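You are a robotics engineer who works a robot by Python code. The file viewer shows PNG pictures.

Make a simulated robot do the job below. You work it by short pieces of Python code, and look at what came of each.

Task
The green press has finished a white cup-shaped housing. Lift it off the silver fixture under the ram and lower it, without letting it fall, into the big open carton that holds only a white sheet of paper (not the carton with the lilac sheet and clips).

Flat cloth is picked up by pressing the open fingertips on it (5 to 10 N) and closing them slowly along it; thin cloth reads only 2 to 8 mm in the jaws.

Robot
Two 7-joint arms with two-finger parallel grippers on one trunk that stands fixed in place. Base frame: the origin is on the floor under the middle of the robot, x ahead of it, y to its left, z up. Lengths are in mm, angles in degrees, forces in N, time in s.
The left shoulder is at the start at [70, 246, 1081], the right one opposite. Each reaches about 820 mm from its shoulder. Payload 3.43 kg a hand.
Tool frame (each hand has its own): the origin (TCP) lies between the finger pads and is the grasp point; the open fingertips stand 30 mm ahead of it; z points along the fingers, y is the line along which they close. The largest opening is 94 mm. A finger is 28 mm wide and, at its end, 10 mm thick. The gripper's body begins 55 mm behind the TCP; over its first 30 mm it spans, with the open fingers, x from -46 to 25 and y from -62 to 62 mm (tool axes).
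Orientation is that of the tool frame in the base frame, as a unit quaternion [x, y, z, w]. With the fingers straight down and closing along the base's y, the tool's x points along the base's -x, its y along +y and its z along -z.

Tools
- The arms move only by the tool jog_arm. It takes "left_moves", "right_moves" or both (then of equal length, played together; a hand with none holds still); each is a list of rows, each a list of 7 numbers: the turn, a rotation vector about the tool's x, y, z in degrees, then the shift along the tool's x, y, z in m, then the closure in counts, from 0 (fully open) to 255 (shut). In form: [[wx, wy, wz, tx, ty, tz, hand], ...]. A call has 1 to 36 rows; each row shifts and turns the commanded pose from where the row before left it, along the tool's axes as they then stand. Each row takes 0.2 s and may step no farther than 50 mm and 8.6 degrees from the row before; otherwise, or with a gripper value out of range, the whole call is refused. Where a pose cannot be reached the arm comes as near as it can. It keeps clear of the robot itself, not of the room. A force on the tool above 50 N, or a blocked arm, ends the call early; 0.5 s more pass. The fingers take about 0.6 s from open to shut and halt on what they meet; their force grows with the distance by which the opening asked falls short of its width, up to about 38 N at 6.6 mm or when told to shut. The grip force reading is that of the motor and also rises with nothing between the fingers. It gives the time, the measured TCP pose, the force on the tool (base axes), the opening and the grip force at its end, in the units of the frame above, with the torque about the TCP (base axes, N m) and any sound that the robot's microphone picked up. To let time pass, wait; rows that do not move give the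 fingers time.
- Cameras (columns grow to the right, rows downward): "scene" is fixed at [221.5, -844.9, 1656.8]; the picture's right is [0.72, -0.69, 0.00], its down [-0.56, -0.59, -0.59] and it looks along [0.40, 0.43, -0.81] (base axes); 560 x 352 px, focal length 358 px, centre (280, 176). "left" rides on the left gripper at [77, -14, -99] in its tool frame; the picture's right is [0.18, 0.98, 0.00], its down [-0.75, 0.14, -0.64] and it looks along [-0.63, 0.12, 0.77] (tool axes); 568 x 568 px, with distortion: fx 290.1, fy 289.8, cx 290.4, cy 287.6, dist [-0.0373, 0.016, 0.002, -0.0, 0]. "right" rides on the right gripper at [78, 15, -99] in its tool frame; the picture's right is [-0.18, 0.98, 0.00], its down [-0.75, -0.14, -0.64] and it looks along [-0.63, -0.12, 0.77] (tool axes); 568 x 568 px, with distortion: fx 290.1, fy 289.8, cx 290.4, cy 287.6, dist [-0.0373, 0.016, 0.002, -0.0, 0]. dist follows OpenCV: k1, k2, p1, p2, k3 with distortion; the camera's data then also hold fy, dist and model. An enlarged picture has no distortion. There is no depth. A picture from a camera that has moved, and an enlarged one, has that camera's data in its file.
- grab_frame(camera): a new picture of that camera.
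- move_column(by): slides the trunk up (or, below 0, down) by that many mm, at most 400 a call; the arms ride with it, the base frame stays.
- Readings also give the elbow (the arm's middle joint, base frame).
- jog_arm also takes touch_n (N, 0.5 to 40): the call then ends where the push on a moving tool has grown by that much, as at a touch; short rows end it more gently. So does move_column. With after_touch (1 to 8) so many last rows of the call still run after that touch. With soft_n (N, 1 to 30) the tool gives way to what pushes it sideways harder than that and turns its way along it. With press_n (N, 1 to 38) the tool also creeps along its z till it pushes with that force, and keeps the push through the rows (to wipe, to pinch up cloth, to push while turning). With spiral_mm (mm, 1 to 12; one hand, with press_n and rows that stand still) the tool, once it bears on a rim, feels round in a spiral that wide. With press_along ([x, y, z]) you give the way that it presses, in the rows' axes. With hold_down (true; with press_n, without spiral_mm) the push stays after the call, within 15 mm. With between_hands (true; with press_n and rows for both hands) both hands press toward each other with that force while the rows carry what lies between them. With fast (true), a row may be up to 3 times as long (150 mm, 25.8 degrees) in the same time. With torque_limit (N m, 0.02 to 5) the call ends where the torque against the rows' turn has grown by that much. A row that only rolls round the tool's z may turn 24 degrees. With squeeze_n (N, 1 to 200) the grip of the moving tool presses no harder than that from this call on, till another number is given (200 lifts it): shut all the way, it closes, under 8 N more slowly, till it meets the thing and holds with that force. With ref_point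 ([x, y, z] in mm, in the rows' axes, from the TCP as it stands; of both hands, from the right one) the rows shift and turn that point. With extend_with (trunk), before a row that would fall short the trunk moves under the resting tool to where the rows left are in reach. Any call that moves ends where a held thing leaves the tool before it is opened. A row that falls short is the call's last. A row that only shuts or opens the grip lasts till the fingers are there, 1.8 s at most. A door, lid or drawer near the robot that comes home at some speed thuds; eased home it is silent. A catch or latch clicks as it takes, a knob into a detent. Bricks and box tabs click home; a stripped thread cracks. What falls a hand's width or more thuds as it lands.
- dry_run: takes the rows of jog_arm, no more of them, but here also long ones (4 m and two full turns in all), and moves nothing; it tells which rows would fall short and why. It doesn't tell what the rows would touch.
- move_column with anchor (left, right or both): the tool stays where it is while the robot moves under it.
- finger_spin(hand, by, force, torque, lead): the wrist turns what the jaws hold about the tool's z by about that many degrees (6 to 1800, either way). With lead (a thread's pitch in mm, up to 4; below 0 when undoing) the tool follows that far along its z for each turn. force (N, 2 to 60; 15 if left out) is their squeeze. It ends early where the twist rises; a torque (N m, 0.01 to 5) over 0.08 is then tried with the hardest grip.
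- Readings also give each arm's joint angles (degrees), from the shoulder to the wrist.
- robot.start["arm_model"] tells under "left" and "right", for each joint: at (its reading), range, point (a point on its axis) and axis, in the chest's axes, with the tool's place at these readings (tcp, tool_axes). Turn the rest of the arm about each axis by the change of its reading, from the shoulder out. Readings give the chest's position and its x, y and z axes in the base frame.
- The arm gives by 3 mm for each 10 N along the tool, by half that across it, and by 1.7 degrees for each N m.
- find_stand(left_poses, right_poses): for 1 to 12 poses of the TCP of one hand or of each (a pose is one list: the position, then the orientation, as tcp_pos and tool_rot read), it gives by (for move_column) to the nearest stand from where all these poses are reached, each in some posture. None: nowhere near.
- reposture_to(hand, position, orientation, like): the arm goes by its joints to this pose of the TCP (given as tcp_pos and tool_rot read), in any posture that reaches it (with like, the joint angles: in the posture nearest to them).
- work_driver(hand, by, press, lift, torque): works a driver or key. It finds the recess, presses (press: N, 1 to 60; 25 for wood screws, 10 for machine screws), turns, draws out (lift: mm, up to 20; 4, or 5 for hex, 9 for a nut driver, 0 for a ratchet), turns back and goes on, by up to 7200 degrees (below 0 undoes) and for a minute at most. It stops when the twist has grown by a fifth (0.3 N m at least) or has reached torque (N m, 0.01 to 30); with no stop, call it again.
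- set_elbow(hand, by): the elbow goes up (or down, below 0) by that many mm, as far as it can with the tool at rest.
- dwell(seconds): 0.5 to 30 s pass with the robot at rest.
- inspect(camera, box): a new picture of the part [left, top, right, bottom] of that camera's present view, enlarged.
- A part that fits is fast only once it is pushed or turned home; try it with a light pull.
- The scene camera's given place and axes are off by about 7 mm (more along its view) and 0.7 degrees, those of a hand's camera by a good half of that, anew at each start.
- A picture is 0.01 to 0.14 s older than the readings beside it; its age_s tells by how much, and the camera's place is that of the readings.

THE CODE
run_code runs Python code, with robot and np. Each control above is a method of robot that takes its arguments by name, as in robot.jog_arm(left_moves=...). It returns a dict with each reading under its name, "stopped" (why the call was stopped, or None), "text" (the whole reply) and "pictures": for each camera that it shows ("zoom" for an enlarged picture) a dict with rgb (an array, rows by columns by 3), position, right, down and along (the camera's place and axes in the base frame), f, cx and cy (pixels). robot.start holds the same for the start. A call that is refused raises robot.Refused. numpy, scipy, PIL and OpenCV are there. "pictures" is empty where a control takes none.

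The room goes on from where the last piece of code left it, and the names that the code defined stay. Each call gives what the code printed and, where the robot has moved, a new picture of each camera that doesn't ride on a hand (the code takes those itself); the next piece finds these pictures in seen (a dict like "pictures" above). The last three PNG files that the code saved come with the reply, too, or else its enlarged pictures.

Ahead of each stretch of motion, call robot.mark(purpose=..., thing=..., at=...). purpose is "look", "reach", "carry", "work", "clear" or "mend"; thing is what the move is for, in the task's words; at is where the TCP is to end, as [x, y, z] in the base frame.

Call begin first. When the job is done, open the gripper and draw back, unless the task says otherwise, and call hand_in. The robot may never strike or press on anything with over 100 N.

Request:
begin()

```text
The code runs in /workdir/runs/start0.
t: 0.0
left_tcp_pos: [529.1, 363.9, 1044.5]
left_tool_rot: [0.0, 1.0, 0.0, 0.0]
left_force: [0.1, -0.3, 0.1]
left_wrist_torque: [0.0, 0.02, 0.0]
left_finger_gap: 94.1
left_finger_force: 0.1
left_joint angles: [150.5, 43.6, 26.6, 86.3, -19.4, -99.1, 46.9]
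left_elbow: [203.2, 436.8, 1257.3]
right_tcp_pos: [358.1, -425.5, 1058.2]
right_tool_rot: [0.0, 1.0, 0.001, 0.0]
right_force: [0.3, -0.6, -0.4]
right_wrist_torque: [-0.02, -0.04, 0.02]
right_finger_gap: 94.0
right_finger_force: 0.1
right_joint angles: [135.3, 92.7, 75.1, 117.1, 30.4, 162.3, 135.2]
right_elbow: [83.4, -535.6, 1088.5]
trunk travel left (down, up): [-661.0, 179.0]
chest position: [-0.8, 0.2, 1081.4]
chest axes: [[1.0, -0.0002, -0.0001], [0.0002, 1.0, 0.0], [0.0001, 0.0, 1.0]]
at 0 s; pictures: scene
```

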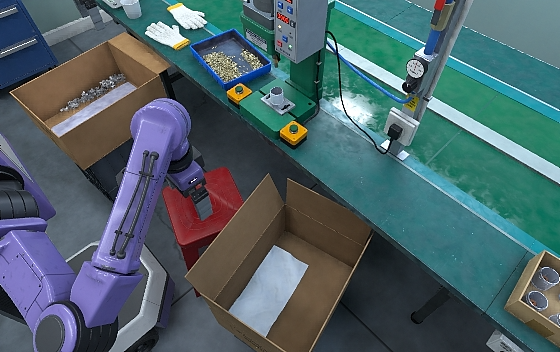

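```python
from PIL import Image
print(robot.start.keys())
print(robot.start['arm_model'])
def save(p,name,scale=1):
    im=Image.fromarray(p['rgb'])
    if scale!=1: im=im.resize((int(im.width*scale),int(im.height*scale)),Image.LANCZOS)
    im.save(name)
def info(p): return {k:v for k,v in p.items() if k!='rgb'}
S=robot.start['pictures']['scene']
print(info(S))
z1=robot.inspect(camera='scene',box=[220,50,340,150])['pictures']['zoom']
print(info(z1),z1['rgb'].shape)
save(z1,'z1.png')
L0=robot.grab_frame(camera='left')['pictures']['left']; save(L0,'l0.png')
R0=robot.grab_frame(camera='right')['pictures']['right']; save(R0,'r0.png')
print(info(L0));print(info(R0))
```

```text
dict_keys(['stopped', 'text', 't', 'left_tcp_pos', 'left_tool_rot', 'left_force', 'left_wrist_torque', 'left_finger_gap', 'left_finger_force', 'left_joint angles', 'left_elbow', 'right_tcp_pos', 'right_tool_rot', 'right_force', 'right_wrist_torque', 'right_finger_gap', 'right_finger_force', 'right_joint angles', 'right_elbow', 'trunk travel left (down, up)', 'chest position', 'chest axes', 'pictures', 'arm_model'])
{'left': {'at': [150.48, 43.56, 26.65, 86.31, -19.39, -99.13, 46.87], 'range': [[-66.0, 170.0], [-23.0, 147.0], [-147.0, 147.0], [2.0, 144.0], [-164.0, 164.0], [-164.0, 164.0], [-172.0, 172.0]], 'point': [[69.9, 177.1, 0.1], [69.9, 246.3, 0.1], [100.9, 306.2, 54.8], [200.8, 436.2, 177.6], [311.4, 427.3, 182.6], [527.7, 363.6, 152.9], [527.8, 363.6, 97.9]], 'axis': [[0.0, -1.0, 0.0], [-0.8702, 0.0, 0.4926], [-0.357, -0.6892, -0.6306], [0.0868, 0.6476, -0.757], [-0.9511, 0.28, 0.1304], [-0.6319, -0.5927, 0.4995], [-0.0008, -0.0002, 1.0]], 'slides': [False, False, False, False, False, False, False], 'tcp': [527.9, 363.6, -37.1], 'tool_axes': [[-1.0, -0.0008, -0.0008], [-0.0008, 1.0, 0.0002], [0.0008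, 0.0002, -1.0]]}, 'right': {'at': [135.32, 92.7, 75.06, 117.06, 30.41, 162.28, 135.21], 'range': [[-66.0, 170.0], [-23.0, 147.0], [-147.0, 147.0], [2.0, 144.0], [-164.0, 164.0], [-164.0, 164.0], [-172.0, 172.0]], 'point': [[69.9, -177.0, 0.1], [69.9, -246.2, 0.1], [67.0, -333.0, -2.8], [85.9, -536.8, 5.4], [180.4, -519.5, 61.1], [358.4, -425.3, 166.8], [358.4, -425.3, 111.8]], 'axis': [[0.0, -1.0, 0.0], [0.7111, 0.0, -0.7031], [-0.0331, -0.9989, -0.0334], [-0.506, -0.0121, 0.8625], [0.7826, 0.414, 0.4649], [0.6103, 0.615, -0.4993], [0.0006, 0.0009, -1.0]], 'slides': [False, False, False, False, False, False, False], 'tcp': [358.5, -425.1, -23.2], 'tool_axes': [[-1.0, 0.0, -0.0006], [0.0, 1.0, 0.0009], [0.0006, 0.0009, -1.0]]}}
{'position': array([ 221.5, -844.9, 1656.8]), 'right': array([ 0.7246, -0.6892,  0.    ]), 'down': array([-0.5578, -0.5864, -0.5874]), 'along': array([ 0.4049,  0.4256, -0.8093]), 'f': 357.6, 'cx': 280.0, 'cy': 176.0, 'age_s': 0.103}
{'position': array([ 221.5, -844.9, 1656.8]), 'right': array([ 0.7246, -0.6892,  0.    ]), 'down': array([-0.5578, -0.5864, -0.5874]), 'along': array([ 0.4049,  0.4256, -0.8093]), 'f': 1258.7, 'cx': 280.0, 'cy': 443.5, 'age_s': 0.103} (352, 560, 3)
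{'position': array([ 451.,  349., 1143.]), 'right': array([-0.1842,  0.9829,  0.0011]), 'down': array([0.7535, 0.1405, 0.6422]), 'along': array([ 0.6311,  0.1191, -0.7665]), 'f': 290.1, 'cx': 290.4, 'cy': 287.6, 'fy': 289.8, 'dist': array([-0.0373,  0.016 ,  0.002 , -0.    ,  0.    ]), 'model': 'radial', 'age_s': 0.048}
{'position': array([ 281.4, -411.4, 1156.8]), 'right': array([0.1838, 0.983 , 0.0015]), 'down': array([ 0.7536, -0.1418,  0.6418]), 'along': array([ 0.6311, -0.1168, -0.7669]), 'f': 290.1, 'cx': 290.4, 'cy': 287.6, 'fy': 289.8, 'dist': array([-0.0373,  0.016 ,  0.002 , -0.    ,  0.    ]), 'model': 'radial', 'age_s': 0.034}
at 0 s; pictures: z1.png, l0.png, r0.png
```

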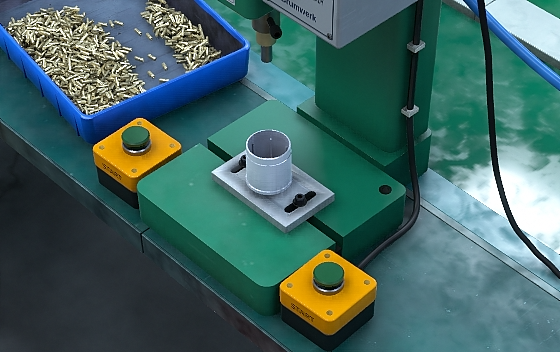

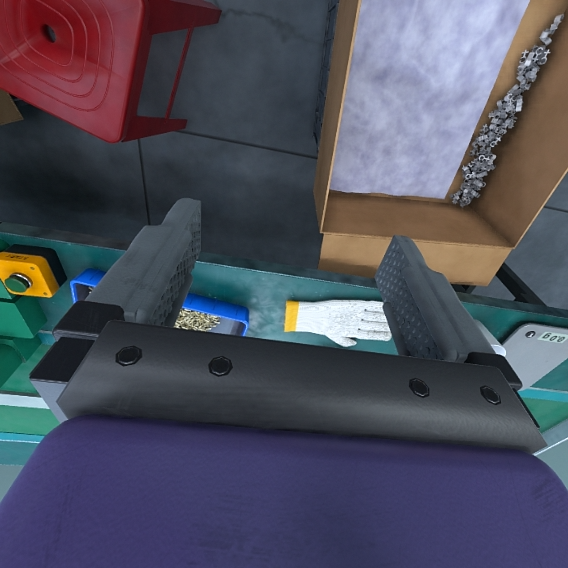

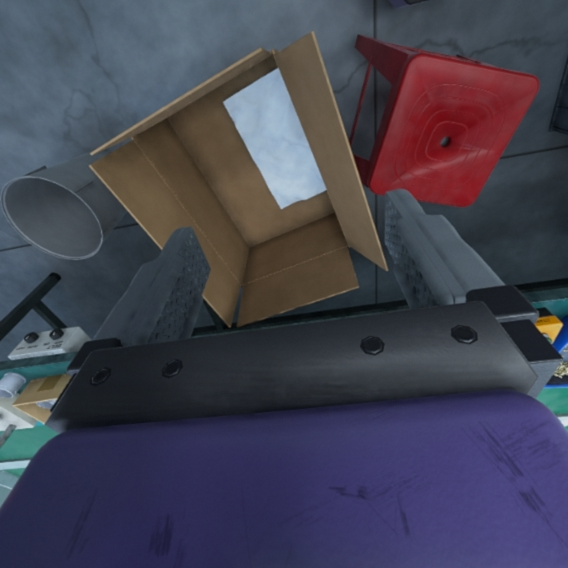

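```python
def zoom(cam,box,name=None):
    p=robot.inspect(camera=cam,box=box)['pictures']['zoom']
    if name: save(p,name,2 if cam=='scene' else 1.5)
    return p
z2=zoom('scene',[248,70,312,122],'z2.png'); print(info(z2),z2['rgb'].shape)
z3=zoom('scene',[220,0,380,100],'z3.png'); print(info(z3),z3['rgb'].shape)
z4=zoom('left',[0,220,140,400],'z4.png'); print(info(z4),z4['rgb'].shape)
```

```text
{'position': array([ 221.5, -844.9, 1656.8]), 'right': array([ 0.7246, -0.6892,  0.    ]), 'down': array([-0.5578, -0.5864, -0.5874]), 'along': array([ 0.4049,  0.4256, -0.8093]), 'f': 2420.6, 'cx': 280.0, 'cy': 717.5, 'age_s': 0.103} (352, 560, 3)
{'position': array([ 221.5, -844.9, 1656.8]), 'right': array([ 0.7246, -0.6892,  0.    ]), 'down': array([-0.5578, -0.5864, -0.5874]), 'along': array([ 0.4049,  0.4256, -0.8093]), 'f': 1251.6, 'cx': 210.0, 'cy': 616.0, 'age_s': 0.103} (352, 560, 3)
{'position': array([ 451.,  349., 1143.]), 'right': array([-0.1842,  0.9829,  0.0011]), 'down': array([0.7535, 0.1405, 0.6422]), 'along': array([ 0.6311,  0.1191, -0.7665]), 'f': 895.7, 'cx': 922.8, 'cy': 215.6, 'age_s': 0.048} (568, 568, 3)
at 0 s; pictures: z2.png, z3.png, z4.png
```

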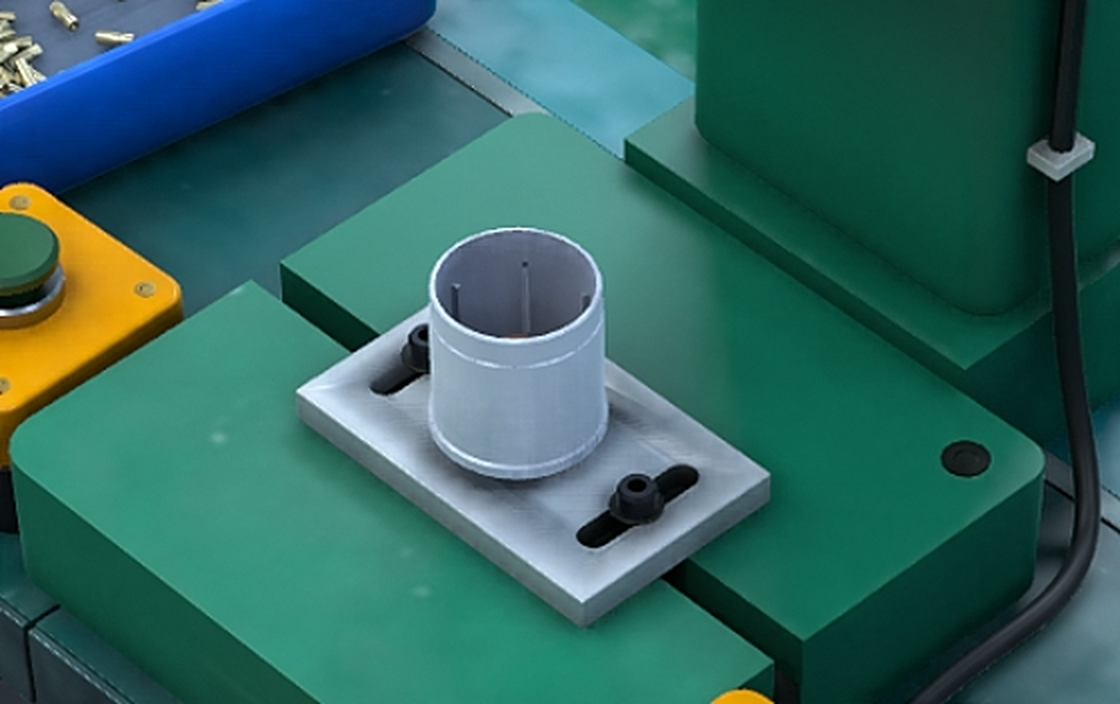

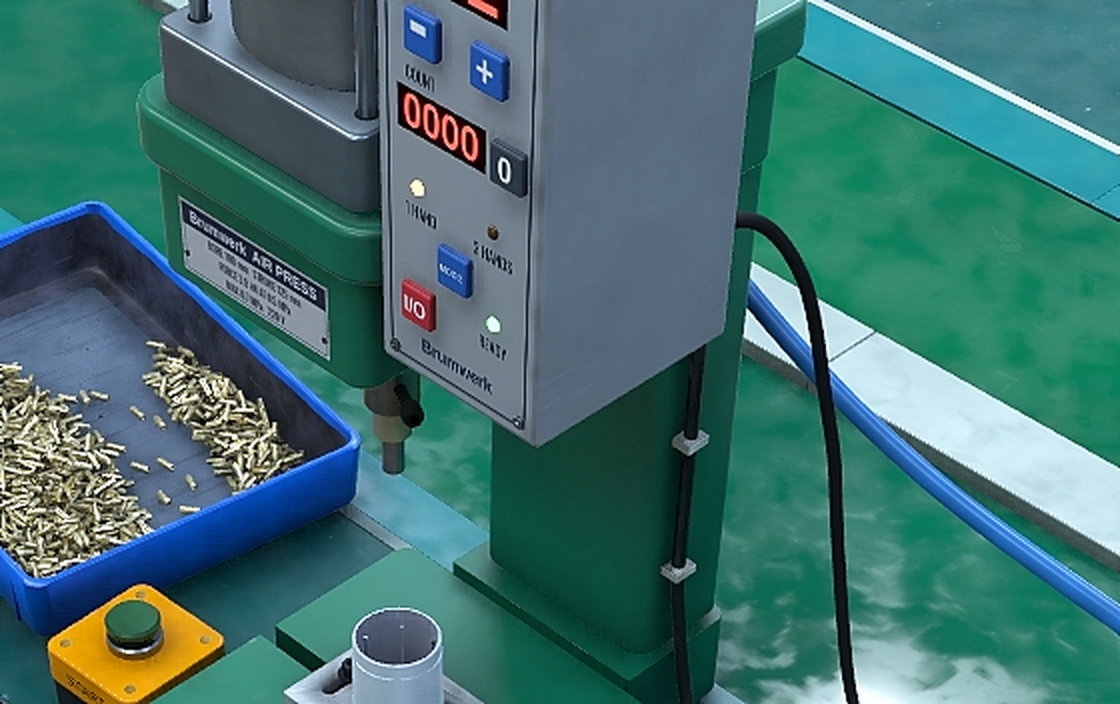

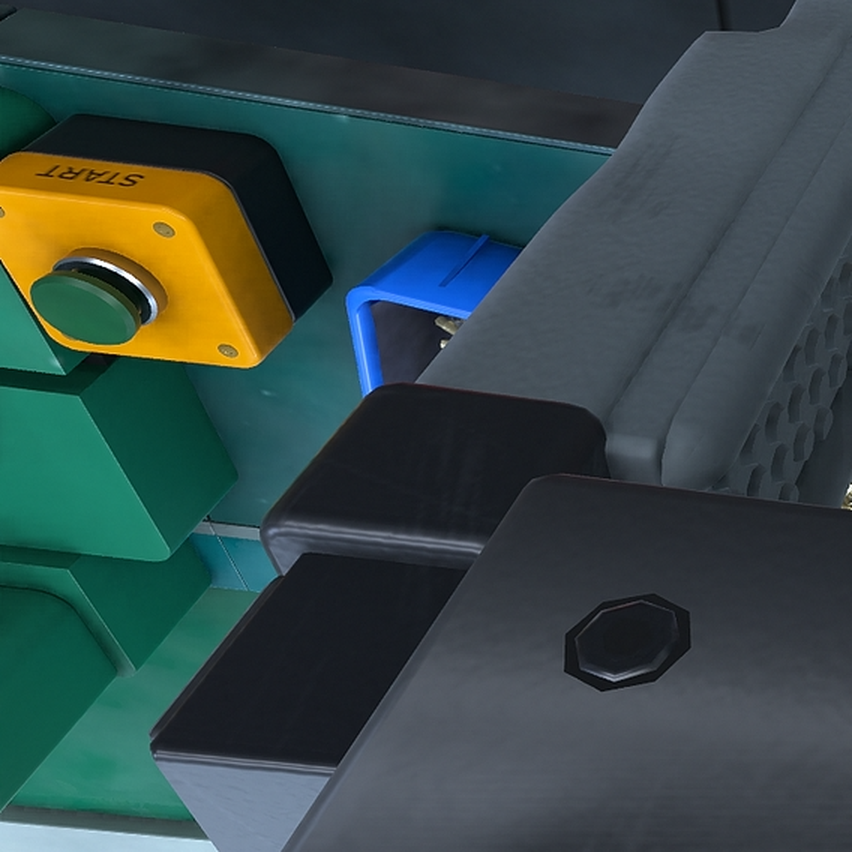

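```python
import cv2
from scipy.spatial.transform import Rotation as Rot
np.set_printoptions(precision=1,suppress=True)
def ray(p,u,v):
    if 'dist' in p and p['dist'] is not None:
        K=np.array([[p['f'],0,p['cx']],[0,p.get('fy',p['f']),p['cy']],[0,0,1]])
        x,y=cv2.undistortPoints(np.array([[[u,v]]],float),K,np.array(p['dist'],float))[0,0]
    else:
        x=(u-p['cx'])/p['f']; y=(v-p['cy'])/p['f']
    d=np.array(p['along'])+x*np.array(p['right'])+y*np.array(p['down'])
    return np.array(p['position'],float),d/np.linalg.norm(d)
def tri(*rs):
    A=np.zeros((3,3));b=np.zeros(3)
    for o,d in rs:
        M=np.eye(3)-np.outer(d,d);A+=M;b+=M@o
    X=np.linalg.solve(A,b)
    return X,[round(float(np.linalg.norm(np.cross(X-o,d))),1) for o,d in rs]
def onz(r,z):
    o,d=r; return o+d*(z-o[2])/d[2]
def proj(p,X):
    q=np.array(X,float)-p['position']; x=q@p['right']/(q@p['along']); y=q@p['down']/(q@p['along'])
    if 'dist' in p:
        k1,k2,p1,p2,k3=p['dist']; r2=x*x+y*y; s=1+k1*r2+k2*r2*r2
        x,y=x*s+2*p1*x*y+p2*(r2+2*x*x), y*s+p1*(r2+2*y*y)+2*p2*x*y
    return np.array([p['cx']+p['f']*x,p['cy']+p.get('fy',p['f'])*y])
print('btn',tri(ray(z4,85/1.5,308/1.5),ray(z3,132/2,621/2)))
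print('screw',tri(ray(z4,164/1.5,229/1.5),ray(z3,66/2,641/2)))
print('screw',tri(ray(z4,228/1.5,351/1.5),ray(z3,143/2,594/2)))
print('base corner',tri(ray(z4,165/1.5,560/1.5),ray(z2,528/2,110/2)))
print('base slot corner',tri(ray(z4,80/1.5,396/1.5),ray(z2,280/2,262/2)))
z5=zoom('scene',[170,160,390,352],'z5.png'); print(info(z5),z5['rgb'].shape)
z6=zoom('right',[70,10,410,350],'z6.png'); print(info(z6),z6['rgb'].shape)
z7=zoom('right',[468,280,568,400],'z7.png'); print(info(z7),z7['rgb'].shape)
```

```text
btn (array([804.7, -16.8, 804. ]), [2.4, 2.4])
screw (array([778.7,   7.5, 790.4]), [3.1, 3.1])
screw (array([831.7,   8.9, 790. ]), [2.7, 2.7])
base corner (array([958. , -56.8, 789.3]), [2.3, 2.3])
base slot corner (array([868. , -54.5, 787. ]), [2.5, 2.5])
{'position': array([ 221.5, -844.9, 1656.8]), 'right': array([ 0.7, -0.7,  0. ]), 'down': array([-0.6, -0.6, -0.6]), 'along': array([ 0.4,  0.4, -0.8]), 'f': 655.6, 'cx': 280.0, 'cy': 29.3, 'age_s': 0.103} (352, 560, 3)
{'position': array([ 281.4, -411.4, 1156.8]), 'right': array([0.2, 1. , 0. ]), 'down': array([ 0.8, -0.1,  0.6]), 'along': array([ 0.6, -0.1, -0.8]), 'f': 472.1, 'cx': 367.6, 'cy': 465.1, 'age_s': 0.034} (568, 568, 3)
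{'position': array([ 281.4, -411.4, 1156.8]), 'right': array([0.2, 1. , 0. ]), 'down': array([ 0.8, -0.1,  0.6]), 'along': array([ 0.6, -0.1, -0.8]), 'f': 1345.1, 'cx': -790.4, 'cy': 38.4, 'age_s': 0.034} (568, 568, 3)
at 0 s; pictures: z5.png, z6.png, z7.png
```

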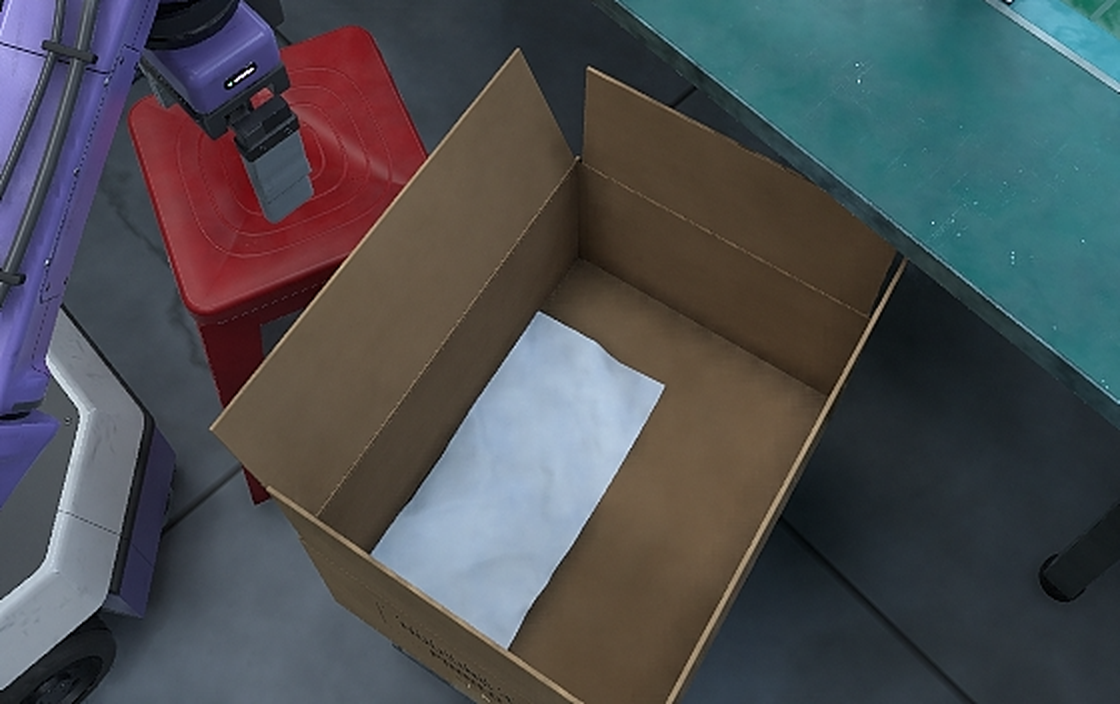

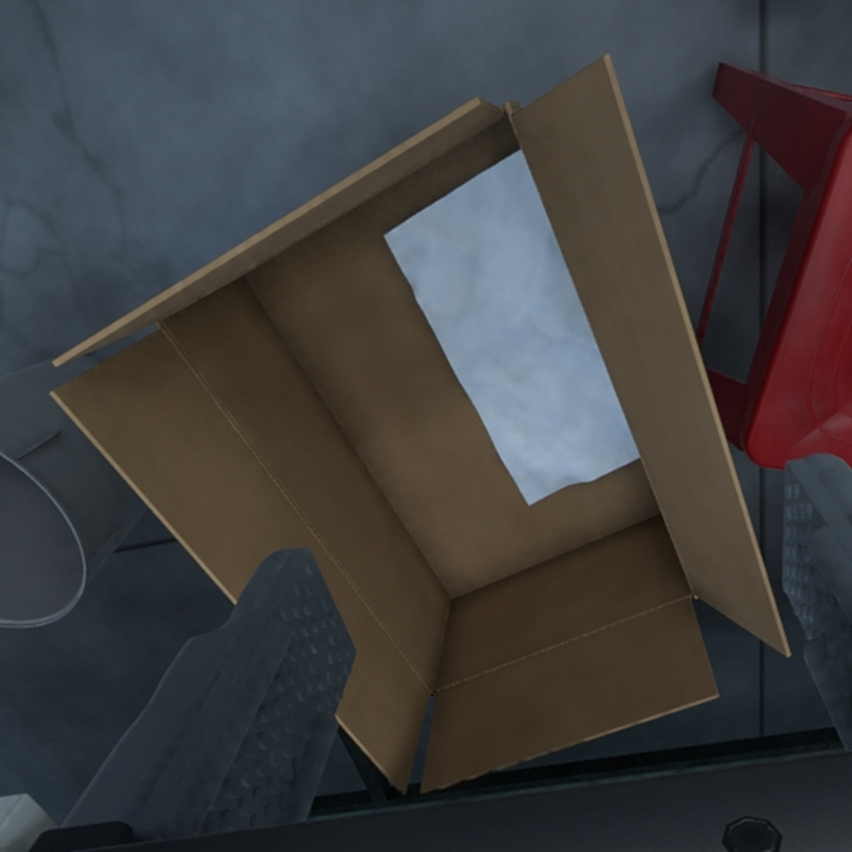

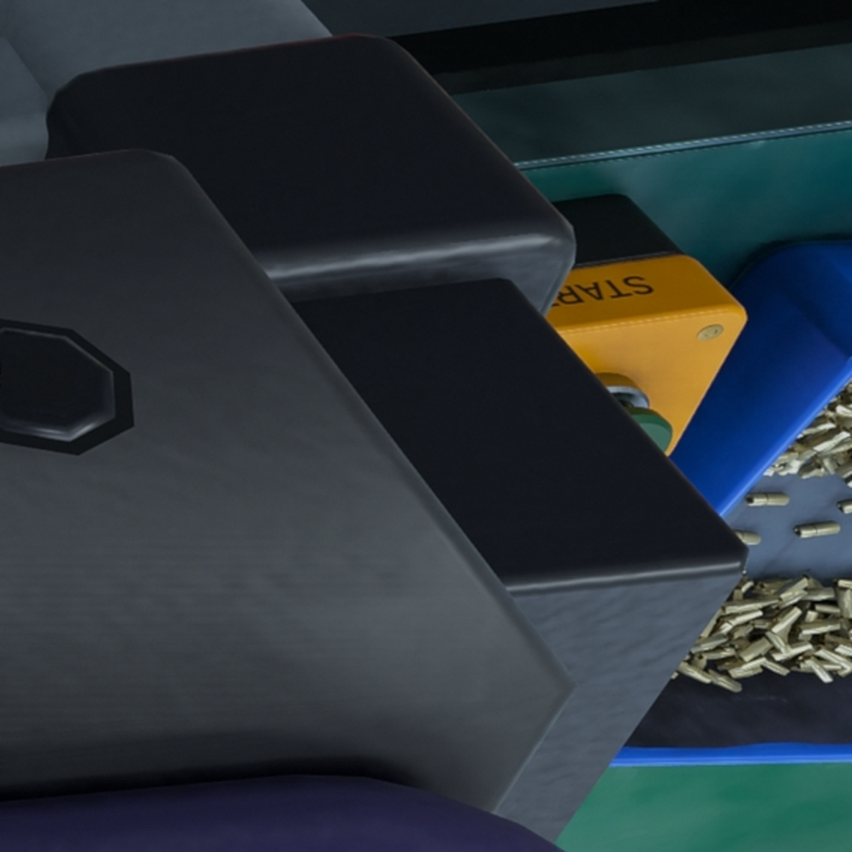

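```python
def T(a,b): return tri(ray(z5,a[0]/2,a[1]/2),ray(z6,b[0]/1.5,b[1]/1.5))
C={}
for n,a,b in [('flapL far',(518,48),(789,656)),('flapL near',(211,429),(608,55)),('rim far left',(579,159),(695,597)),('rim far right',(868,317),(433,692)),
 ('rim near left',(318,516),(511,113)),('flapFar left',(588,67),(717,695)),('paper far right',(664,385),(529,505)),('flap near left',(269,488),(479,98)),('flapR far',(906,260),(404,794))]:
    X,e=T(a,b); C[n]=X; print(n,X,e)
zf=C['paper far right'][2]
print('floor far left',onz(ray(z5,580/2,258/2),zf))
print('floor far right',onz(ray(z6,451/1.5,599/1.5),zf))
print('paper near right',onz(ray(z6,385/1.5,236/1.5),zf))
print('paper far left',onz(ray(z5,539/2,311/2),zf))
print('rim near right',onz(ray(z6,160/1.5,325/1.5),C['rim far left'][2]))
print('flap near right',onz(ray(z6,55/1.5,362/1.5),C['flap near left'][2]))
print('flapR near',onz(ray(z6,52/1.5,393/1.5),C['flapR far'][2]))
print('screw 3 cams',tri(ray(z4,164/1.5,229/1.5),ray(z3,66/2,641/2),ray(z7,709/1.5,332/1.5)),tri(ray(z4,164/1.5,229/1.5),ray(z7,709/1.5,332/1.5)))
zb=788
for n,a in [('base FL',(8,440)),('slot L near',(250,280)),('slot L far',(280,262)),('slot R near',(773,665)),('slot R far',(805,640)),('base back R',(1050,462)),('plate bottom near R',(584,627)),('plate bottom far R',(770,502)),('plate bottom near L',(298,416))]:
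    print(n,onz(ray(z2,a[0]/2,a[1]/2),zb))
for zp in (800,802):
  pts=[onz(ray(z2,a[0]/2,a[1]/2),zp) for a in [(584,601),(770,476),(297,391)]]
  print(pts,(pts[1]+pts[2])/2)
for z in (840,850,860,870,880):
    print(z,onz(ray(z2,516.5/2,283/2),z), np.linalg.norm(onz(ray(z2,429/2,283/2),z)-onz(ray(z2,604/2,283/2),z)))
for z in (800,805,810,820):
    print(z,onz(ray(z2,519/2,420/2),z))
for z in (940,950,960,970,980,990,1000):
    print('ram',z,onz(ray(z3,394/2,468/2),z))
print('right btn',onz(ray(z1,328,273),804))
```

```text
flapL far [ 720.  -260.9  615.2] [1.8, 1.8]
flapL near [ 272.7 -377.6  632. ] [6.2, 6.2]
rim far left [ 742.6 -326.   456.5] [2.8, 2.8]
rim far right [ 811.4 -657.7  474.7] [4.4, 4.4]
rim near left [ 295.  -442.8  493.9] [14.6, 14.6]
flapFar left [ 747.5 -331.2  626.2] [2.7, 2.7]
paper far right [ 692.4 -515.5  249.1] [5.6, 5.6]
flap near left [ 277.6 -450.9  638.8] [6.5, 6.5]
flapR far [ 800.5 -669.4  644. ] [4.3, 4.3]
floor far left [ 740.2 -334.4  249.1]
floor far right [ 811.3 -661.9  249.1]
paper near right [ 355.4 -606.9  249.1]
paper far left [ 657.9 -350.8  249.1]
rim near right [ 365.6 -782.3  456.5]
flap near right [ 351.5 -768.3  638.8]
flapR near [ 368.5 -779.3  644. ]
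screw 3 cams (array([775.7,  10.6, 790.8]), [2.0, 6.2, 5.6]) (array([770.5,  12.3, 792.5]), [1.5, 1.5])
base FL [772.8 -56.7 788. ]
slot L near [859.7 -53.4 788. ]
slot L far [870.4 -53.5 788. ]
slot R near [ 859.3 -252.   788. ]
slot R far [ 871.3 -251.3  788. ]
base back R [ 963.5 -249.5  788. ]
plate bottom near R [ 834.2 -209.7  788. ]
plate bottom far R [ 900.3 -210.   788. ]
plate bottom near L [ 833.6 -102.   788. ]
[array([ 832. , -211.8,  800. ]), array([ 897.6, -212. ,  800. ]), array([ 831.3, -105. ,  800. ])] [ 864.5 -158.5  800. ]
[array([ 830.6, -213.3,  802. ]), array([ 896.1, -213.5,  802. ]), array([ 829.9, -106.7,  802. ])] [ 863.  -160.1  802. ]
840 [ 869.5 -147.9  840. ] 44.100533656143256
850 [ 861.5 -156.4  850. ] 43.56061527151855
860 [ 853.6 -165.   860. ] 43.02069688689384
870 [ 845.7 -173.5  870. ] 42.48077850226921
880 [ 837.7 -182.   880. ] 41.940860117644505
800 [ 865.5 -152.6  800. ]
805 [ 861.7 -156.7  805. ]
810 [ 858.  -160.7  810. ]
820 [ 850.4 -168.8  820. ]
ram 940 [ 867.3 -148.9  940. ]
ram 950 [ 858.3 -158.6  950. ]
ram 960 [ 849.3 -168.3  960. ]
ram 970 [ 840.3 -178.   970. ]
ram 980 [ 831.3 -187.7  980. ]
ram 990 [ 822.3 -197.5  990. ]
ram 1000 [ 813.2 -207.2 1000. ]
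right btn [ 815.3 -285.4  804. ]
at 0 s; pictures: none, as the robot has not moved
```

```python
z8=zoom('scene',[0,90,280,352],'z8.png')
z9=zoom('scene',[0,20,200,180],'z9.png')
z10=zoom('left',[280,0,568,300],'z10.png')
```

```text
at 0 s; pictures: z8.png, z9.png, z10.png
```

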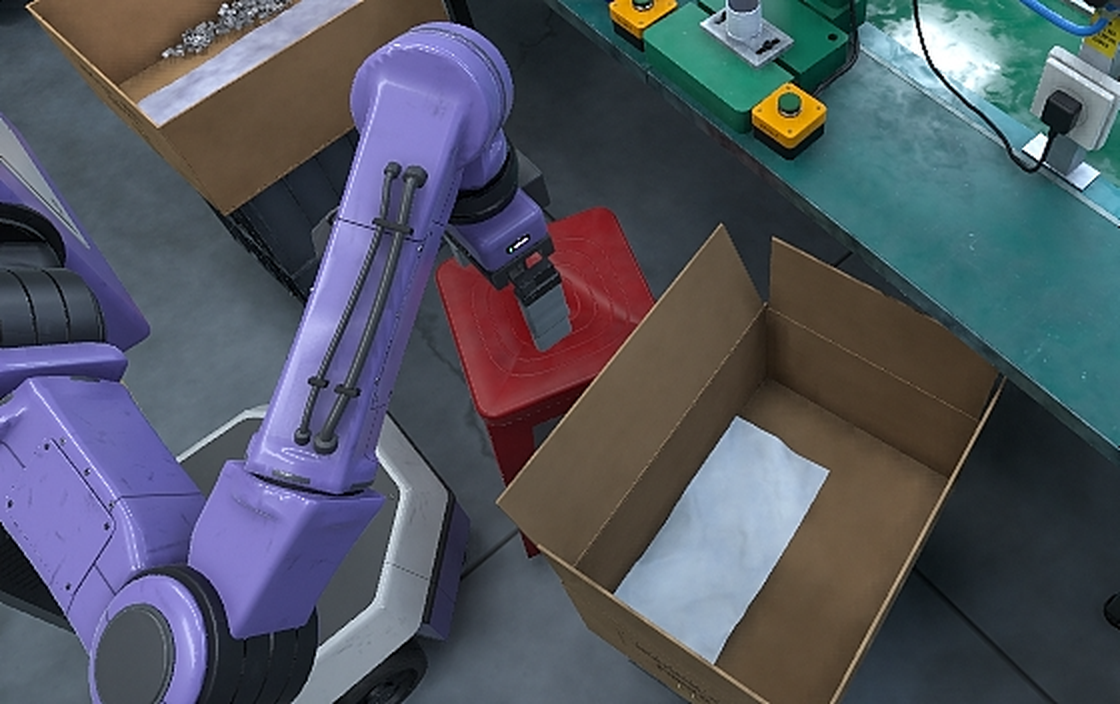

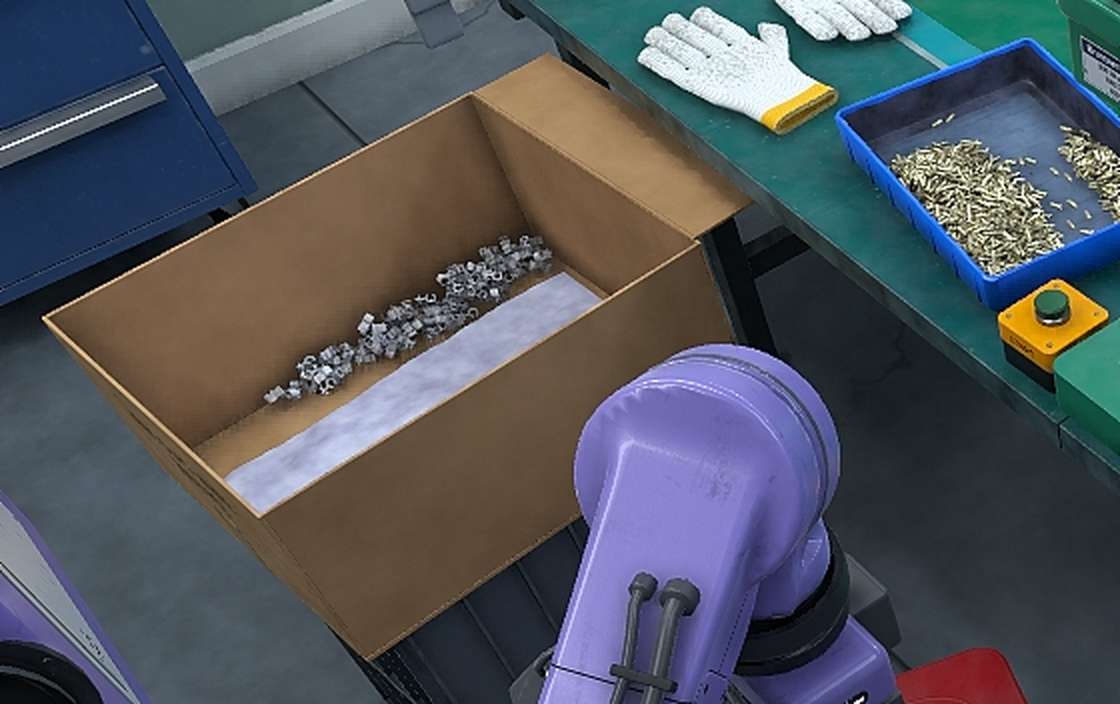

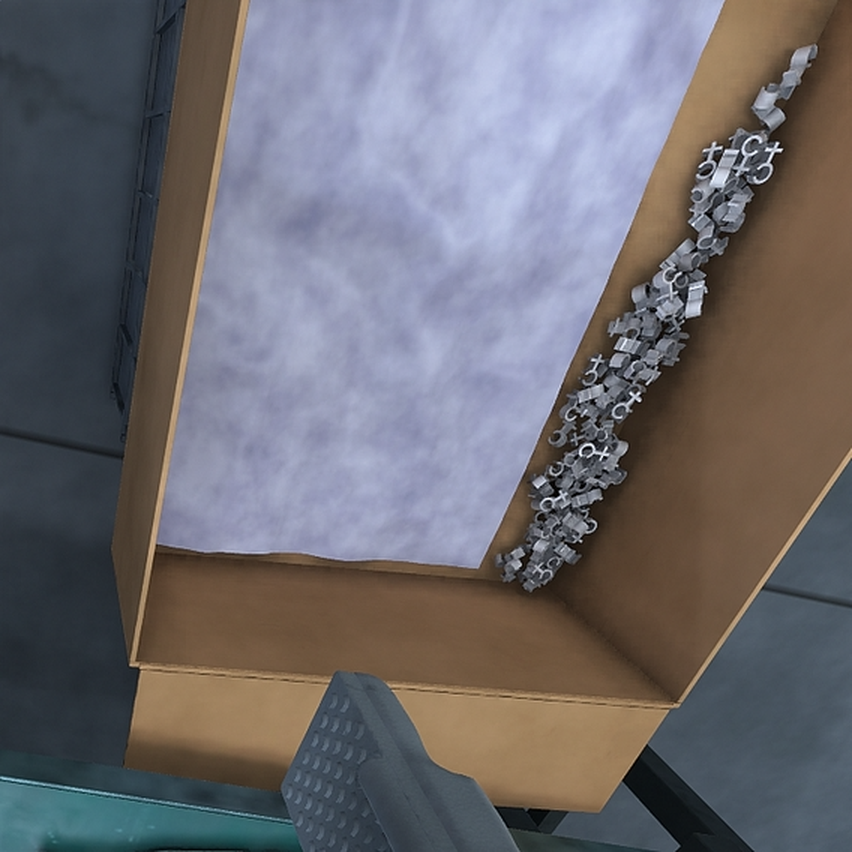

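```python
z11=zoom('scene',[150,155,270,310],'z11.png')
z12=zoom('left',[0,0,260,260],'z12.png')
z13=zoom('right',[330,0,568,238],'z13.png')
```

```text
at 0 s; pictures: z11.png, z12.png, z13.png
```

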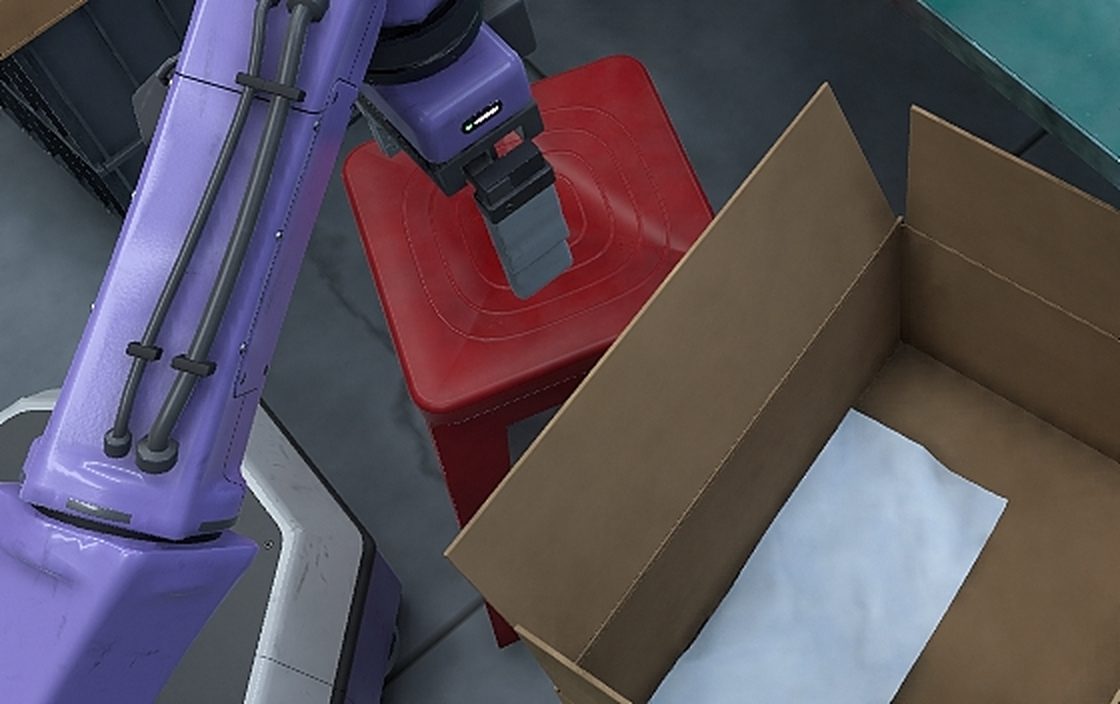

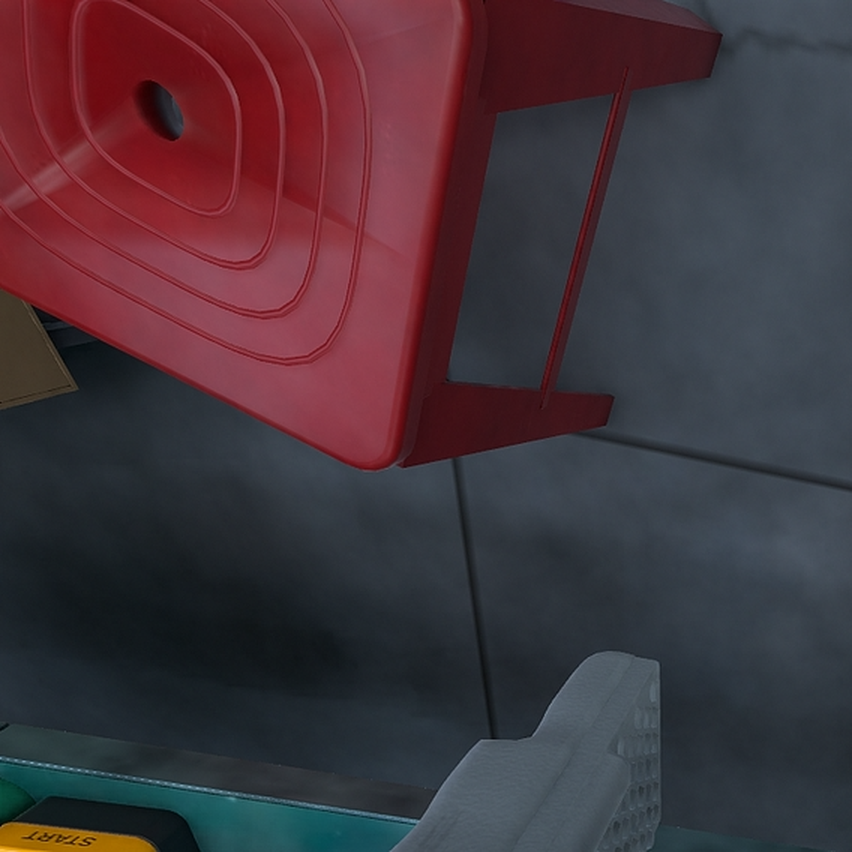

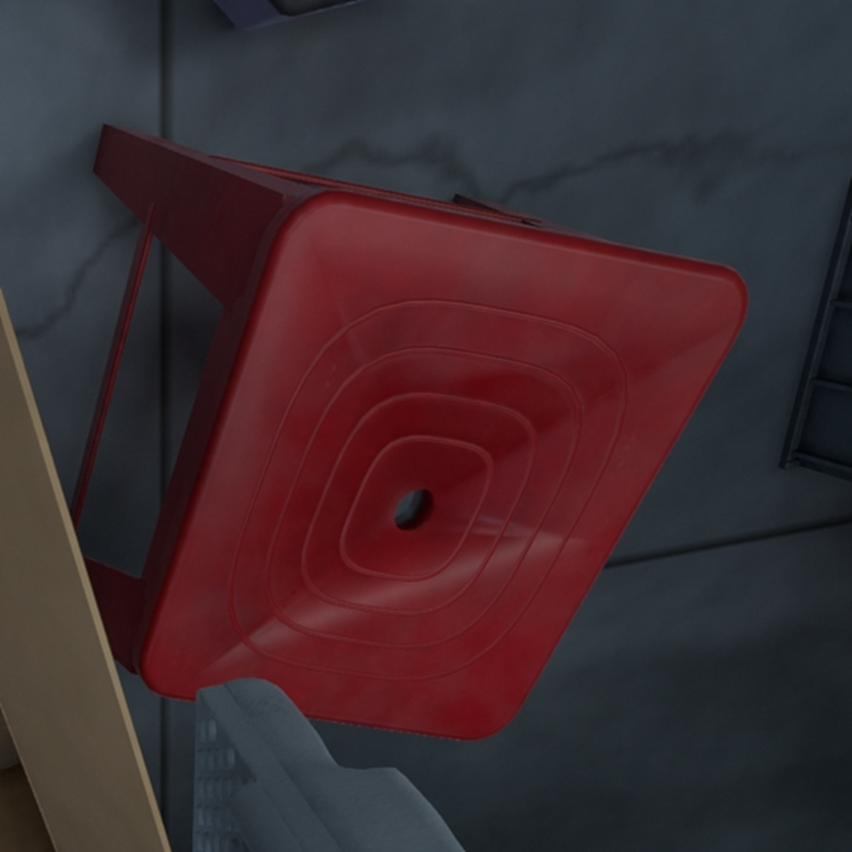

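```python
from scipy.optimize import least_squares
def ob(cam,p,u,v,s): return (cam,p,u/s,v/s)
sc=lambda p,u,v: ob('S',p,u,v,2); lf=lambda p,u,v: ob('L',p,u,v,1.5); rt=lambda p,u,v: ob('R',p,u,v,1.5)
OBS={
'flapL far':[sc(z11,826,82),rt(z6,789,656),lf(z12,78,389)],
'flapL near':[sc(z11,445,553),rt(z6,608,55)],
'rim far left':[sc(z11,902,222),rt(z6,692,597)],
'rim far right':[sc(z5,868,317),rt(z6,435,691)],
'flapFar left':[sc(z11,912,105),rt(z6,717,695)],
'paper far right':[sc(z11,1007,499),rt(z6,529,505)],
'flapNear left':[sc(z11,516,627),rt(z6,479,98)],
'stool foot':[sc(z11,499,648),rt(z13,104,124)],
'stool hole':[lf(z12,159,110),rt(z13,413,509)],
'screw1':[lf(z4,164,229),sc(z3,66,641),rt(z7,709,332)],
'screw2':[lf(z4,228,351),sc(z2,20,203)],
'btn':[lf(z4,85,308),sc(z3,132,621)],
'slotL far':[lf(z4,80,396),sc(z2,280,262)],
'c2 far left':[sc(z9,472,94),lf(z10,679,706)],
'c2 far right':[sc(z9,697,242),lf(z10,134,663)],
'lilac':[sc(z9,564,271),lf(z10,479,568)],
}
def corr(p,e):
    # e: 3 shift + 3 rot (deg) in camera axes
    B=np.array([p['right'],p['down'],p['along']],float).T
    B2=B@Rot.from_rotvec(np.radians(e[3:])).as_matrix()
    q=dict(p); q['position']=np.array(p['position'],float)+B@e[:3]; q['right'],q['down'],q['along']=B2.T
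    return q
def BA(OBS,extra):
    names=list(OBS)
    X0=[tri(*[ray(p,u,v) for c,p,u,v in OBS[n]])[0] for n in names]
    def unpack(x): return {'S':x[:6],'L':x[6:12],'R':x[12:18]},dict(zip(names,x[18:].reshape(-1,3)))
    def res(x):
        E,P=unpack(x); r=[]
        for n in names:
            for c,p,u,v in OBS[n]:
                sig=max(0.7,p['f']*0.0008)
                r+=list((proj(corr(p,E[c]),P[n])-[u,v])/sig)
        r+=list(E['S']/np.array([4,4,7,.45,.45,.45]))+list(E['L']/np.array([2.3,2.3,3.5,.25,.25,.25]))+list(E['R']/np.array([2.3,2.3,3.5,.25,.25,.25]))
        r+=extra(E,P)
        return np.array(r)
    s=least_squares(res,np.r_[np.zeros(18),np.ravel(X0)],loss='soft_l1',f_scale=2)
    E,P=unpack(s.x)
    with np.printoptions(precision=2): print(E,s.cost)
    for n in names: print(n,P[n],[np.round(proj(corr(p,E[c]),P[n])-[u,v],1) for c,p,u,v in OBS[n]])
    return E,P
def extra(E,P): return [P['stool foot'][2]/2,(P['c2 far left'][2]-P['c2 far right'][2])/2,(P['rim far left'][2]-P['rim far right'][2])/2]
E,P=BA(OBS,extra)
```

```text
{'S': array([-0.77,  0.89, -2.08, -0.05, -0.47,  0.38]), 'L': array([-0.49, -1.71, -0.84, -0.13, -0.18, -0.19]), 'R': array([ 1.19,  2.36, -0.03,  0.06,  0.02,  0.26])} 454.5610484184305
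flapL far [ 736.3 -217.   454.2] [array([-0.1, 34.2]), array([  1.2, -53.6]), array([-0.5, 72.3])]
flapL near [ 268.6 -374.1  640.1] [array([ 0.1, -0. ]), array([ 0., -0.])]
rim far left [ 719.9 -332.8  488.1] [array([ 0.5, -0.4]), array([-0. , -0.7])]
rim far right [ 796.9 -650.8  487.4] [array([-0.2, -0.3]), array([-0.3,  0.1])]
flapFar left [ 726.9 -335.1  650.9] [array([-0. ,  0.4]), array([0.2, 0.2])]
paper far right [ 676.3 -511.4  275.8] [array([ 0., -0.]), array([-0., -0.])]
flapNear left [ 272.9 -446.9  645.9] [array([-0.,  0.]), array([0., 0.])]
stool foot [ 282.3 -196.2   -0.5] [array([-0.2, -0.6]), array([-0.4, -0.1])]
stool hole [507.5 -90.6 451.3] [array([ 0.3, -0.6]), array([-0. ,  0.8])]
screw1 [770.4  10.8 796.1] [array([ 0.1, -0. ]), array([-0.7,  0.6]), array([-0.1,  0.5])]
screw2 [822.9  12.1 796. ] [array([-0. , -0.2]), array([ 0.5, -1.2])]
btn [797.1 -13.7 809.4] [array([ 0. , -0.1]), array([ 0.2, -0.4])]
slotL far [860.1 -51.4 792.4] [array([-0. , -0.2]), array([ 0.6, -1.3])]
c2 far left [667.5 844.2 654.1] [array([0.1, 0.1]), array([0., 0.])]
c2 far right [706.8 454.8 653.9] [array([-0.2,  0.2]), array([-0. ,  0.1])]
lilac [661.6 773.3 457.5] [array([-0.,  0.]), array([-0.,  0.])]
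at 0 s; pictures: none, as the robot has not moved
```

```python
OBS['flapL far']=OBS['flapL far'][:2]
E,P=BA(OBS,extra)
cS=lambda p:corr(p,E['S']); cL=lambda p:corr(p,E['L']); cR=lambda p:corr(p,E['R'])
for n in ['flapL far','flapFar left','rim far left']: print(n,proj(cL(z12),P[n])*1.5)
for z in (260,270,280): print('carton bottom corner?',onz(ray(cL(z12),78/1.5,389/1.5),z))
zf=P['paper far right'][2]
print('floor far left',onz(ray(cS(z5),580/2,258/2),zf))
print('floor far right',onz(ray(cR(z6),451/1.5,599/1.5),zf))
print('paper near right',onz(ray(cR(z6),385/1.5,236/1.5),zf))
print('paper far left',onz(ray(cS(z5),539/2,311/2),zf))
zr=P['rim far left'][2]
print('rim near right',onz(ray(cR(z6),160/1.5,325/1.5),zr))
print('rim near left',onz(ray(cR(z6),508/1.5,108/1.5),zr))
print('flap near right',onz(ray(cR(z6),55/1.5,362/1.5),P['flapNear left'][2]))
print('flapR near',onz(ray(cR(z6),52/1.5,393/1.5),650))
print('flapR far',onz(ray(cR(z6),404/1.5,794/1.5),650))
zb=P['slotL far'][2]
Z2=cS(z2);Z3=cS(z3)
for n,a in [('base FL',(8,440)),('slot L near',(250,280)),('slot L far',(280,262)),('slot R near',(773,665)),('slot R far',(805,640)),('base back R',(1050,462)),('plate bottom near R',(584,627)),('plate bottom far R',(770,502)),('plate bottom near L',(298,416))]:
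    print(n,onz(ray(Z2,a[0]/2,a[1]/2),zb))
for zp in (zb+9,zb+10):
  pts=[onz(ray(Z2,a[0]/2,a[1]/2),zp) for a in [(584,601),(770,476),(297,391)]]
  print(pts,(pts[1]+pts[2])/2)
for z in (845,850,855,860):
    print(z,onz(ray(Z2,516.5/2,283/2),z), np.linalg.norm(onz(ray(Z2,429/2,283/2),z)-onz(ray(Z2,604/2,283/2),z)))
for z in (800,805,810,820):
    print(z,onz(ray(Z2,519/2,420/2),z))
for z in (940,945,950,960):
    print('ram',z,onz(ray(Z3,394/2,468/2),z))
print('right btn',onz(ray(cS(z1),328,273),P['btn'][2]))
for z in (980,1000,1020,1040,1060):
    print(z,'head corner',onz(ray(Z3,365/2,390/2),z),'head left',onz(ray(Z3,170/2,268/2),z),'box FR',onz(ray(Z3,537/2,447/2),z),'box FL',onz(ray(Z3,385/2,352/2),z),'box BR',onz(ray(Z3,724/2,330/2),z))
```

```text
{'S': array([-1.32,  2.34, -2.35,  0.  , -0.42,  0.24]), 'L': array([ 0.02, -0.53,  0.9 ,  0.07, -0.01, -0.12]), 'R': array([ 0.44,  1.3 , -0.14, -0.09, -0.  ,  0.06])} 3.1923306937201845
flapL far [ 698.5 -269.6  643.6] [array([-0., -0.]), array([-0., -0.])]
flapL near [ 268.6 -376.3  641.1] [array([-0.,  0.]), array([-0.,  0.])]
rim far left [ 719.6 -334.4  489.7] [array([ 0.4, -0.3]), array([ 0. , -0.5])]
rim far right [ 797.4 -651.8  489.1] [array([-0.2, -0.3]), array([-0.3,  0. ])]
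flapFar left [ 726.9 -336.   651. ] [array([-0. ,  0.5]), array([0.3, 0.3])]
paper far right [ 676.5 -513.2  278.8] [array([-0.,  0.]), array([0., 0.])]
flapNear left [ 273.1 -448.8  646.7] [array([-0.1,  0.1]), array([0. , 0.1])]
stool foot [ 283.4 -199.9    0. ] [array([0., 0.]), array([ 0., -0.])]
stool hole [507.9 -90.7 445.8] [array([ 0., -0.]), array([-0.,  0.])]
screw1 [771.5  12.5 793.3] [array([0. , 0.2]), array([-0.5,  0.7]), array([-0.,  0.])]
screw2 [823.8  14.2 793.3] [array([ 0. , -0.1]), array([ 0.3, -0.5])]
btn [798.1 -11.7 806.7] [array([ 0., -0.]), array([ 0.1, -0.2])]
slotL far [861.1 -49.4 789.3] [array([-0., -0.]), array([ 0.1, -0.1])]
c2 far left [668.4 849.8 650.3] [array([ 0.2, -0.4]), array([-0. , -0.2])]
c2 far right [707.6 457.5 650.5] [array([0. , 0.1]), array([0., 0.])]
lilac [662.4 779.8 450.9] [array([-0.2,  0.1]), array([-0. ,  0.1])]
flapL far [-349.1  501. ]
flapFar left [-475.6  537.9]
rim far left [-182.6  449.1]
carton bottom corner? [ 722.9 -335.3  260. ]
carton bottom corner? [ 719.8 -327.6  270. ]
carton bottom corner? [ 716.7 -319.8  280. ]
floor far left [ 717.4 -337.9  278.8]
floor far right [ 797.2 -654.   278.8]
paper near right [ 355.3 -600.2  278.8]
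paper far left [ 636.9 -354.   278.8]
rim near right [ 363.5 -764.8  489.7]
rim near left [ 279.5 -441.1  489.7]
flap near right [ 352.1 -763.   646.7]
flapR near [ 369.1 -775.3  650. ]
flapR far [ 803.1 -666.2  650. ]
base FL [763.9 -52.2 789.3]
slot L near [850.5 -49.3 789.3]
slot L far [861.1 -49.4 789.3]
slot R near [ 849.4 -248.7  789.3]
slot R far [ 861.4 -248.   789.3]
base back R [ 953.  -246.5  789.3]
plate bottom near R [ 824.6 -206.1  789.3]
plate bottom far R [ 890.3 -206.7  789.3]
plate bottom near L [824.4 -98.  789.3]
[array([ 824.6, -206.1,  798.3]), array([ 890.1, -206.5,  798.3]), array([824.2, -98.5, 798.3])] [ 857.2 -152.5  798.3]
[array([ 823.9, -206.9,  799.3]), array([ 889.3, -207.3,  799.3]), array([823.5, -99.3, 799.3])] [ 856.4 -153.3  799.3]
845 [ 857.3 -147.7  845. ] 43.8763527770534
850 [ 853.4 -152.   850. ] 43.60628563178572
855 [ 849.4 -156.3  855. ] 43.336218486518206
860 [ 845.5 -160.6  860. ] 43.0661513412506
800 [ 857. -148.  800.]
805 [ 853.3 -152.1  805. ]
810 [ 849.5 -156.1  810. ]
820 [ 842.1 -164.3  820. ]
ram 940 [ 859.8 -145.   940. ]
ram 945 [ 855.3 -149.8  945. ]
ram 950 [ 850.8 -154.7  950. ]
ram 960 [ 841.9 -164.5  960. ]
right btn [ 804.7 -283.   806.7]
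980 head corner [ 852.3 -135.2  980. ] head left [850.2  -3.9 980. ] box FR [ 878.3 -216.7  980. ] box FL [ 877.7 -120.9  980. ] box BR [ 998.8 -215.8  980. ]
1000 head corner [ 833.6 -156.2 1000. ] head left [ 831.6  -28.8 1000. ] box FR [ 858.8 -235.3 1000. ] box FL [ 858.2 -142.4 1000. ] box BR [ 975.7 -234.4 1000. ]
1020 head corner [ 814.8 -177.2 1020. ] head left [ 812.9  -53.7 1020. ] box FR [ 839.3 -253.8 1020. ] box FL [ 838.7 -163.8 1020. ] box BR [ 952.7 -253.  1020. ]
1040 head corner [ 796.1 -198.2 1040. ] head left [ 794.3  -78.5 1040. ] box FR [ 819.8 -272.4 1040. ] box FL [ 819.3 -185.2 1040. ] box BR [ 929.7 -271.6 1040. ]
1060 head corner [ 777.4 -219.2 1060. ] head left [ 775.6 -103.4 1060. ] box FR [ 800.3 -291.  1060. ] box FL [ 799.8 -206.6 1060. ] box BR [ 906.6 -290.3 1060. ]
at 0 s; pictures: none, as the robot has not moved
```

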